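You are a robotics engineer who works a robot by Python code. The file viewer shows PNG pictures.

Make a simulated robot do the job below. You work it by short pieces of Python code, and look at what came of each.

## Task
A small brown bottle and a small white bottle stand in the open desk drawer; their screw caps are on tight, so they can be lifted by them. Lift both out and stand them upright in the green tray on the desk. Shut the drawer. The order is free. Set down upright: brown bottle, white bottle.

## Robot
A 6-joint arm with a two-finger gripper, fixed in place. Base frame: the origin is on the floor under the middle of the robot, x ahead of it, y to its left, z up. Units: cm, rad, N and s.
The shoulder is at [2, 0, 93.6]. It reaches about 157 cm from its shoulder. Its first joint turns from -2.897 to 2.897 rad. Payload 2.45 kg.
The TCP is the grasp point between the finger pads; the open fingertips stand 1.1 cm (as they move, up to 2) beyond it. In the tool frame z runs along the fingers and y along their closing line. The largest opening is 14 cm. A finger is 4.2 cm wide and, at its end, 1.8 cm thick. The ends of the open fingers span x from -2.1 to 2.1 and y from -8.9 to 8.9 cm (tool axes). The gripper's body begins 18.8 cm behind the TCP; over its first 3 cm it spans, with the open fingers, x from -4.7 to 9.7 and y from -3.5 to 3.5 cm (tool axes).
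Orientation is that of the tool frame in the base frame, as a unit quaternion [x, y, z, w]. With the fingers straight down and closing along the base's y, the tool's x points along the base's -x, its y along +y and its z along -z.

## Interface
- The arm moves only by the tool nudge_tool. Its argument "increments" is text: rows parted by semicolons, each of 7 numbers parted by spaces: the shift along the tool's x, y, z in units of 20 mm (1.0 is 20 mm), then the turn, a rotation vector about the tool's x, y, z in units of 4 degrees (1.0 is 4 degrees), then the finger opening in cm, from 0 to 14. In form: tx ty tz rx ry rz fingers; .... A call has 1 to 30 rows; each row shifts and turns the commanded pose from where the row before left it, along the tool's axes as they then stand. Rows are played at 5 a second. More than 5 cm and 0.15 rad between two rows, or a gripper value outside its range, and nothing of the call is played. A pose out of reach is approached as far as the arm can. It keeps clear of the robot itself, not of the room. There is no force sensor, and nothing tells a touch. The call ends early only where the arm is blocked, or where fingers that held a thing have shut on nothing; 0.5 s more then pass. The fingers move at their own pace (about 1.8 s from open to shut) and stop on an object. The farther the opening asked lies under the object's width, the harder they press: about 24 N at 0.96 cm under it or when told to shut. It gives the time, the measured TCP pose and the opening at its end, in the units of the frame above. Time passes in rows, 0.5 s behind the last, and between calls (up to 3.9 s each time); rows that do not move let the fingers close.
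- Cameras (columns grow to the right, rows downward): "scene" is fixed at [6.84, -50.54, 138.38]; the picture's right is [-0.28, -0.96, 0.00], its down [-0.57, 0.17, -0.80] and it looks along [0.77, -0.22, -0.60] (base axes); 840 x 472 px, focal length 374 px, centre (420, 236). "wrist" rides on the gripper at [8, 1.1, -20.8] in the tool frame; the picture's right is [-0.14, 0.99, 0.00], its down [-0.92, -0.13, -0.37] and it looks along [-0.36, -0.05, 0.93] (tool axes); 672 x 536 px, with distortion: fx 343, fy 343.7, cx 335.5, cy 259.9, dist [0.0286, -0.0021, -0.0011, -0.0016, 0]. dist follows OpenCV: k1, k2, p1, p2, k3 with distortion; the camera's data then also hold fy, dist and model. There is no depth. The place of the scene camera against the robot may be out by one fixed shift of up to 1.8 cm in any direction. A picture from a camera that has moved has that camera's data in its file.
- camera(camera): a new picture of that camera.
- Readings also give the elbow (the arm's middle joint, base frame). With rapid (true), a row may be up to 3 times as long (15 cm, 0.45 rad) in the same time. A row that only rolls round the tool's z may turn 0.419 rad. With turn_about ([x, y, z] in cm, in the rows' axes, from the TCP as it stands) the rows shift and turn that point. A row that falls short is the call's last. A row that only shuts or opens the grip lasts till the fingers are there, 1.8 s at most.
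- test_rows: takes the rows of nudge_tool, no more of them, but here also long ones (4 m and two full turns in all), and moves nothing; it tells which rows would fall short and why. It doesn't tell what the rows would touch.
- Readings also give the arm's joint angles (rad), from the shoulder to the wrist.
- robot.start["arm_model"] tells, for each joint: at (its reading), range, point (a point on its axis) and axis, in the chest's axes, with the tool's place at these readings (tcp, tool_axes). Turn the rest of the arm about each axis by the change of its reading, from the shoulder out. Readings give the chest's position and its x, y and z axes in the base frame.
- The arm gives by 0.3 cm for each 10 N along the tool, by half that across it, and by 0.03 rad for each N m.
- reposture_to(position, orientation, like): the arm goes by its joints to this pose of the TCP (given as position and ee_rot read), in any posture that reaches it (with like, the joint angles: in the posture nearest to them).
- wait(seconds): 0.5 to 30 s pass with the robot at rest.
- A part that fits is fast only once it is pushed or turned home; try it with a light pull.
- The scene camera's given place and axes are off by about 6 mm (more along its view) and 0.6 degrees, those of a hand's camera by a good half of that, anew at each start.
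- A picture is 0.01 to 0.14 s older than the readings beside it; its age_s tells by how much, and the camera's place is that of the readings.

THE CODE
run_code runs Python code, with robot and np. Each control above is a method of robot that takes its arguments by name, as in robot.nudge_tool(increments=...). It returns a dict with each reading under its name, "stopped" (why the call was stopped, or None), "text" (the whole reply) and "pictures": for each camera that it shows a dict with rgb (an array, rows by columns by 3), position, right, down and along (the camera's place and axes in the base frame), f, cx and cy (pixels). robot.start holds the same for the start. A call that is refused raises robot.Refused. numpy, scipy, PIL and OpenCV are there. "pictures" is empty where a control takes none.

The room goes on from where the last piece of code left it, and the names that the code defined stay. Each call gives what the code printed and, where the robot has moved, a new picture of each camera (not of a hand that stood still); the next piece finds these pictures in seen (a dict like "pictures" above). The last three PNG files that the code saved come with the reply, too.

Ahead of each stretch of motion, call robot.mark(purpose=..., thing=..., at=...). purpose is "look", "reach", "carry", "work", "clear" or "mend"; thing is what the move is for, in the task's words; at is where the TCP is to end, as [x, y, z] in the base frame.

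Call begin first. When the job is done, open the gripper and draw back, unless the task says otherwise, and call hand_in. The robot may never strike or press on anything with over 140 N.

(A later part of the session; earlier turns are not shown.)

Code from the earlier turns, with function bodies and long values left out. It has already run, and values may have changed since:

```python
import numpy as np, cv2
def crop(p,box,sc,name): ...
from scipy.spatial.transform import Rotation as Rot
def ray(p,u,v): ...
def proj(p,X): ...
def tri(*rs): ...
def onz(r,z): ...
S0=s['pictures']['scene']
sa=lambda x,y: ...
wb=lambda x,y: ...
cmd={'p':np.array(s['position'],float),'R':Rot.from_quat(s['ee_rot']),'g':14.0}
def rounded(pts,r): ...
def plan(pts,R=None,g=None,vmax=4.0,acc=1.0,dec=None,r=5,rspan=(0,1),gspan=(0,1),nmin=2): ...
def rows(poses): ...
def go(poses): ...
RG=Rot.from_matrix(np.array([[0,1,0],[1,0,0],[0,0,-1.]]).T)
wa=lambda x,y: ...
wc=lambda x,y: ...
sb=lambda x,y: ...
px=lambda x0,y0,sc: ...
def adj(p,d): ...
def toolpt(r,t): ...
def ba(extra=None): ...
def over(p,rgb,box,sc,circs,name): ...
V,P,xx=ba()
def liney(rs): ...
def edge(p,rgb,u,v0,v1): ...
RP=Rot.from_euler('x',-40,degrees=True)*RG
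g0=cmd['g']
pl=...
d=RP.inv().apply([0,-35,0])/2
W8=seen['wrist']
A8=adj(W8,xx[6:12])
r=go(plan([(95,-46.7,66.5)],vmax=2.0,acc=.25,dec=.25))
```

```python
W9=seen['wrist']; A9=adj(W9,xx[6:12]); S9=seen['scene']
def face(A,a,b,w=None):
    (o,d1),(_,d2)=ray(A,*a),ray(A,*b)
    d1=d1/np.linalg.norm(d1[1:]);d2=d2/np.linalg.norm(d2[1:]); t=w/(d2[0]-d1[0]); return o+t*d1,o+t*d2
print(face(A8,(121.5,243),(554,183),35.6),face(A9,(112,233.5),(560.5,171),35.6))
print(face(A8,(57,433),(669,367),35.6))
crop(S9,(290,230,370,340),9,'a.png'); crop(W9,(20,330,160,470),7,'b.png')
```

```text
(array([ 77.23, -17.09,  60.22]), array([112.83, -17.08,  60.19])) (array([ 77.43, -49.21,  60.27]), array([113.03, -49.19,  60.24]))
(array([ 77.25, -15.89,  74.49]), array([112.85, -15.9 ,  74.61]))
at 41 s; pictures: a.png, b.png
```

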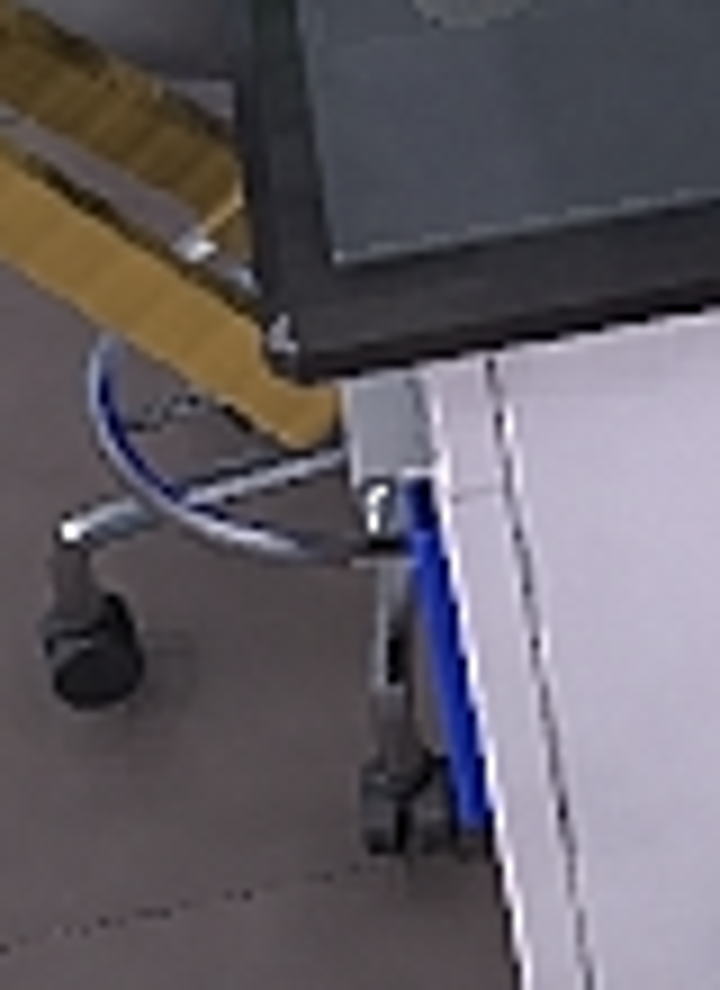

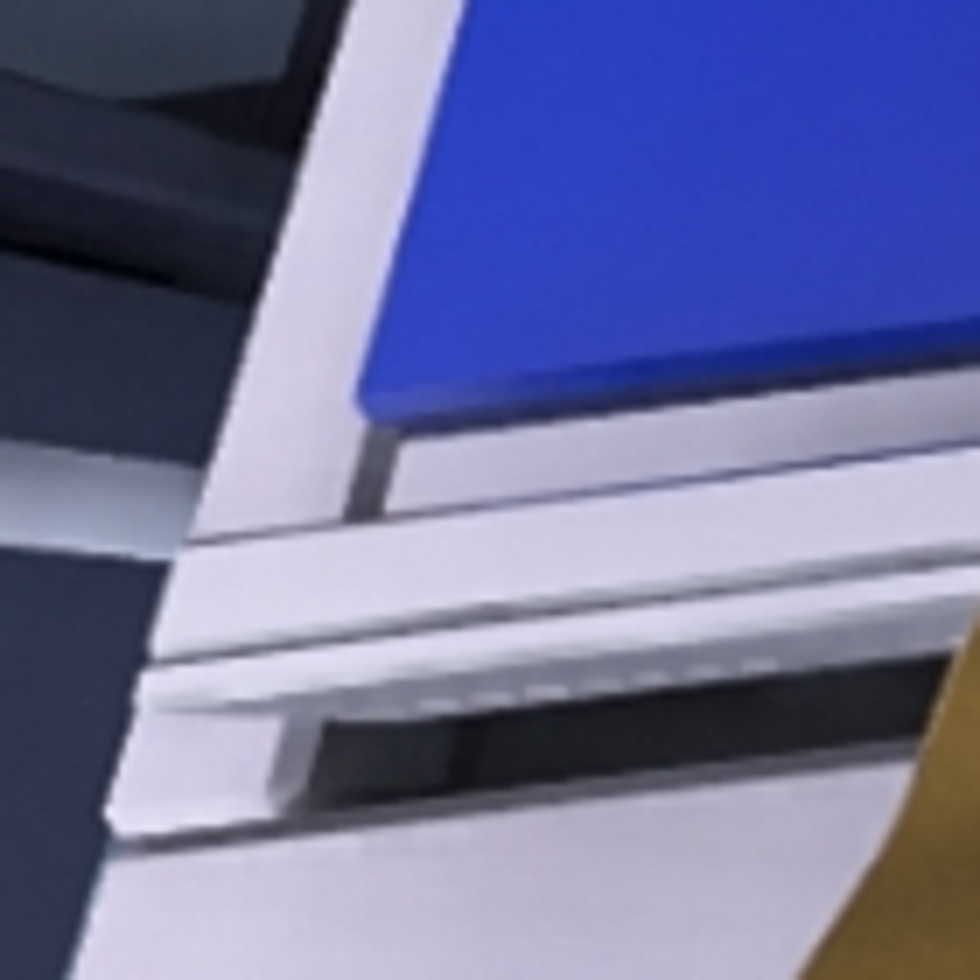

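```python
r=go(plan([(95,-48.15,66.5)],vmax=.45,acc=.3,dec=.25))
w=robot.camera(camera='wrist')['pictures']['wrist']; sc_=robot.camera(camera='scene')['pictures']['scene']; W10=w
print(W9['position'],w['position'])
crop(sc_,(290,230,370,340),9,'a.png'); crop(w,(20,330,160,470),7,'b.png')
```

```text
rows 5 stopped None 
 time: 42.0
position: [94.98, -47.66, 66.74]
ee_rot: [0.664, 0.665, -0.242, 0.242]
grip_width: 6.03
joint angles: [0.283, 0.932, 0.0, 1.543, -1.075, 0.777, 2.131]
elbow: [58.59, -16.44, 131.71]
joints allow a turn about the tool's z of: [0.873, -5.061]
chest position: [0.13, 0.03, 93.63]
chest axes: [[1.0, 0.0, -0.0001], [0.0, 1.0, -0.0001], [0.0001, 0.0001, 1.0]] 
 aim [ 95.   -48.15  66.5 ] err [-0.02  0.49  0.24] rot err deg [-0.02  0.03  0.08]
[ 96.3  -27.12  77.54] [ 96.15 -28.16  77.4 ]
at 42 s; pictures: scene, wrist, a.png, b.png
```

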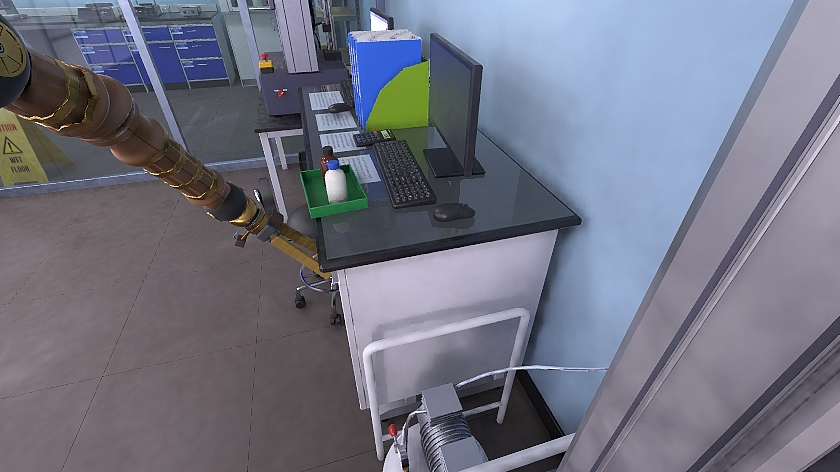

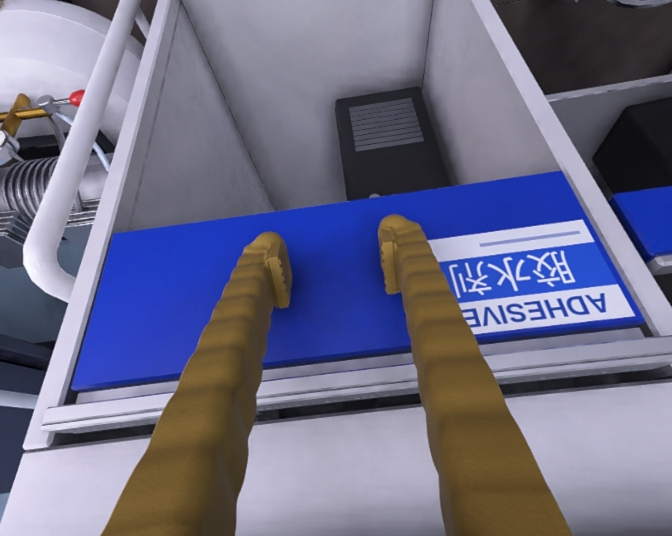

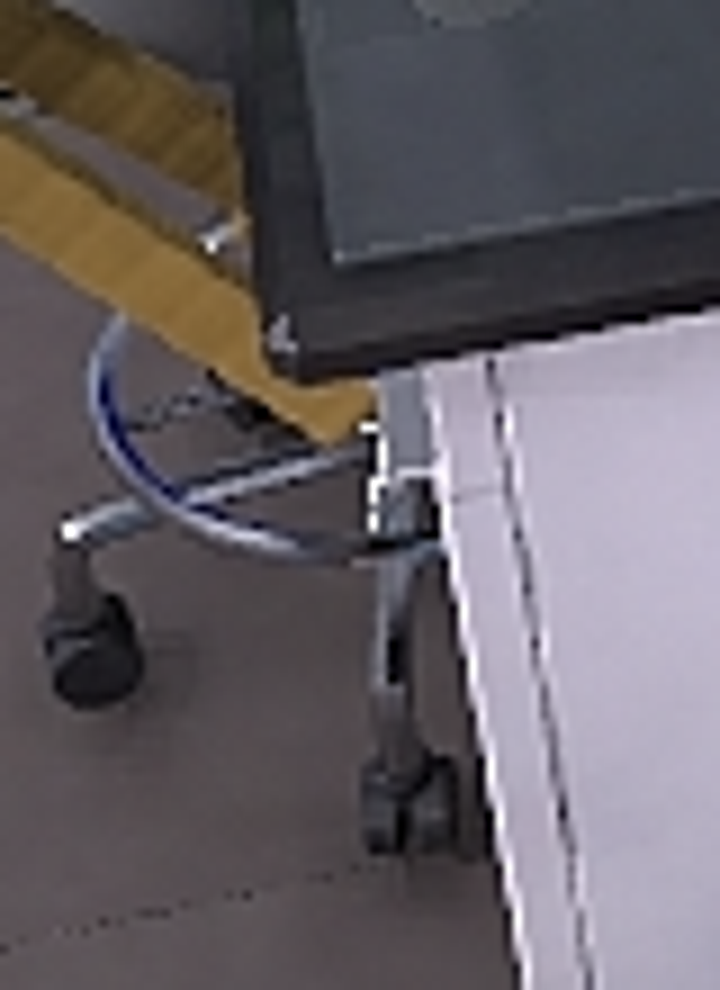

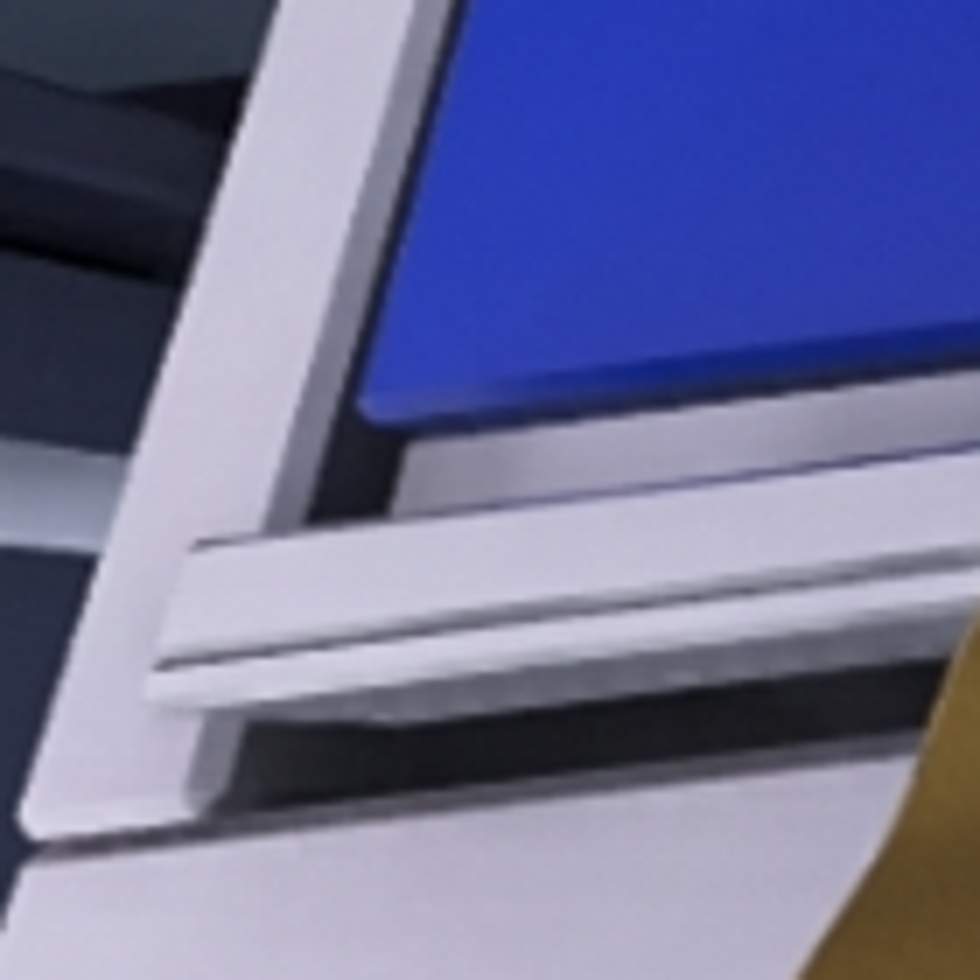

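```python
robot.mark(purpose="clear",thing="drawer",at=[95,-26,83])
r=go(plan([(95,-26,83)],g=14,vmax=3.5,acc=.7,dec=.7,gspan=(.1,.75)))
s2=robot.camera(camera='scene')['pictures']['scene']
crop(np.hstack([S0['rgb'][135:340,290:380],sc_['rgb'][135:340,290:380],s2['rgb'][135:340,290:380]]),(0,0,270,205),5,'a.png')
```

```text
rows 13 stopped None 
 time: 45.1
position: [94.95, -26.04, 83.11]
ee_rot: [0.665, 0.664, -0.242, 0.242]
grip_width: 13.95
joint angles: [0.059, 0.731, 0.0, 1.609, -0.887, 0.976, 2.098]
elbow: [51.99, -3.07, 142.68]
joints allow a turn about the tool's z of: [0.873, -5.061]
chest position: [0.13, 0.03, 93.63]
chest axes: [[1.0, 0.0, -0.0001], [0.0, 1.0, 0.0], [0.0001, 0.0, 1.0]] 
 aim [ 95. -26.  83.] err [-0.05 -0.04  0.11] rot err deg [-0.02 -0.03 -0.08]
at 45 s; pictures: scene, wrist, a.png
```

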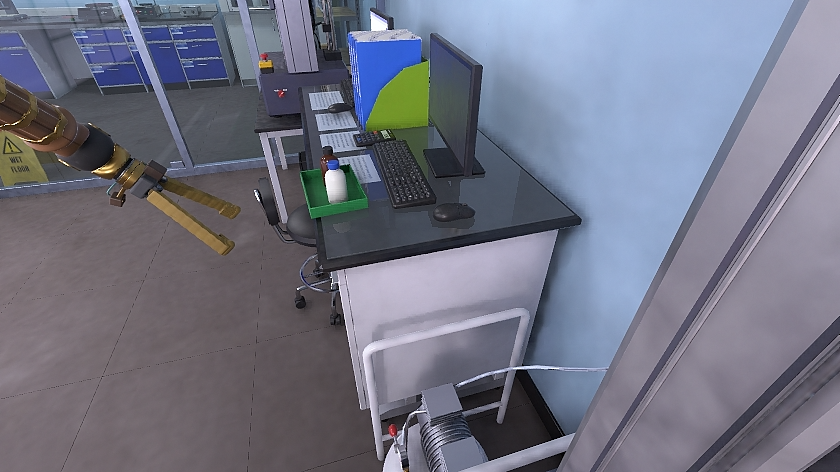

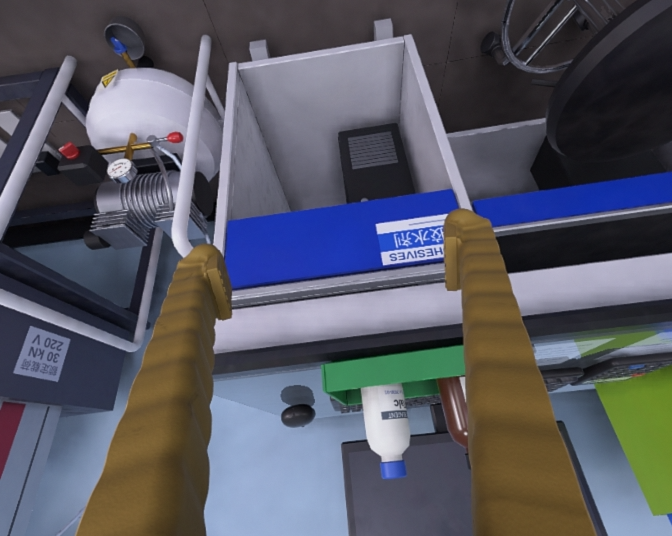

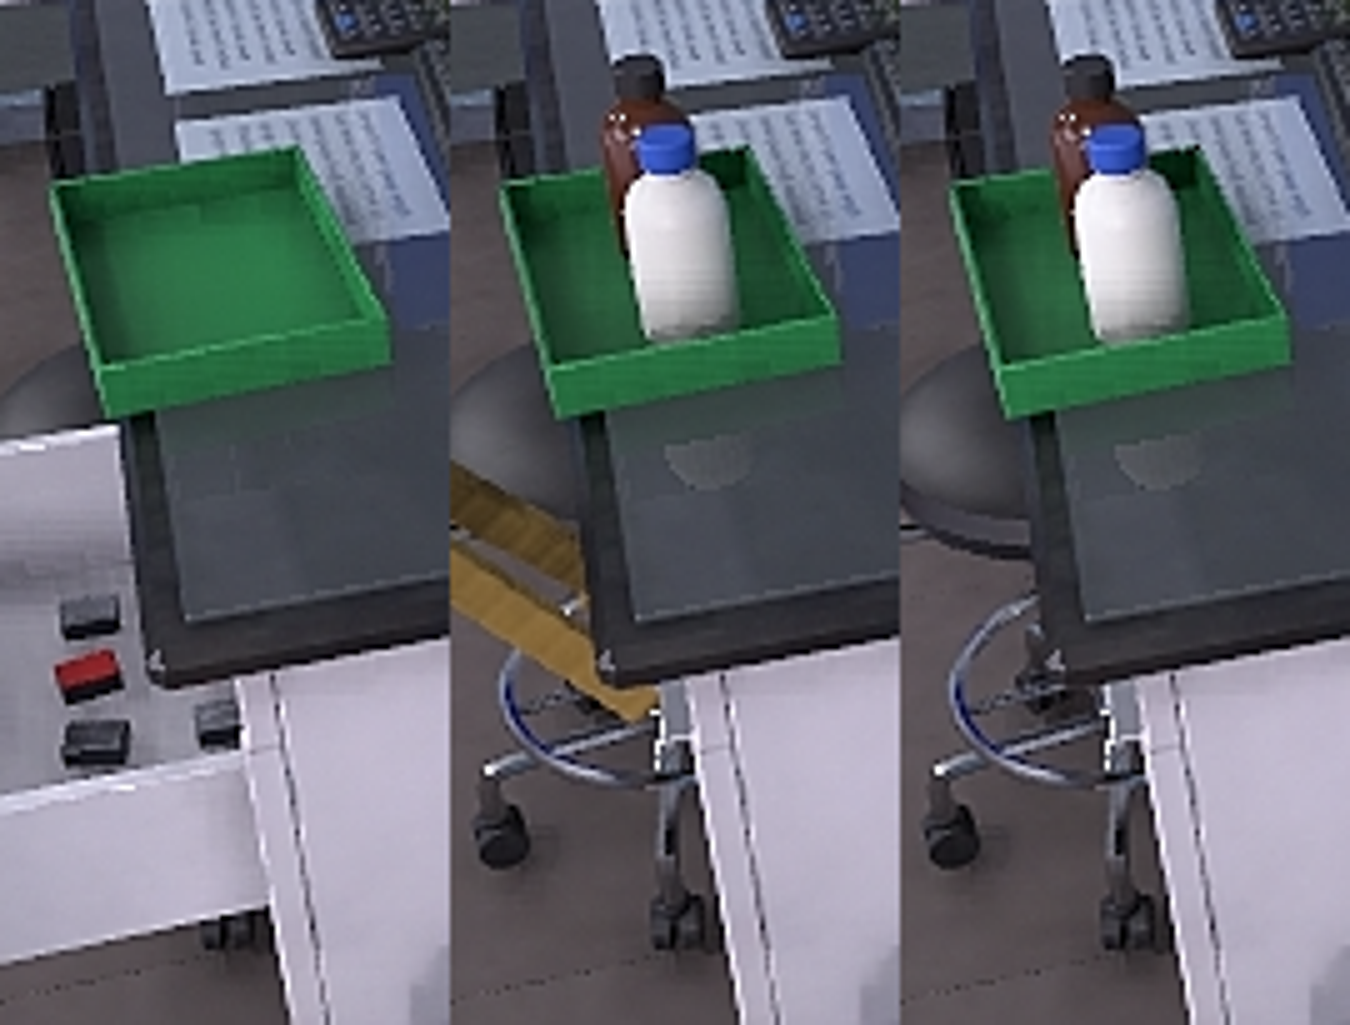

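Request:
hand_in()

```text
Handed in.
```

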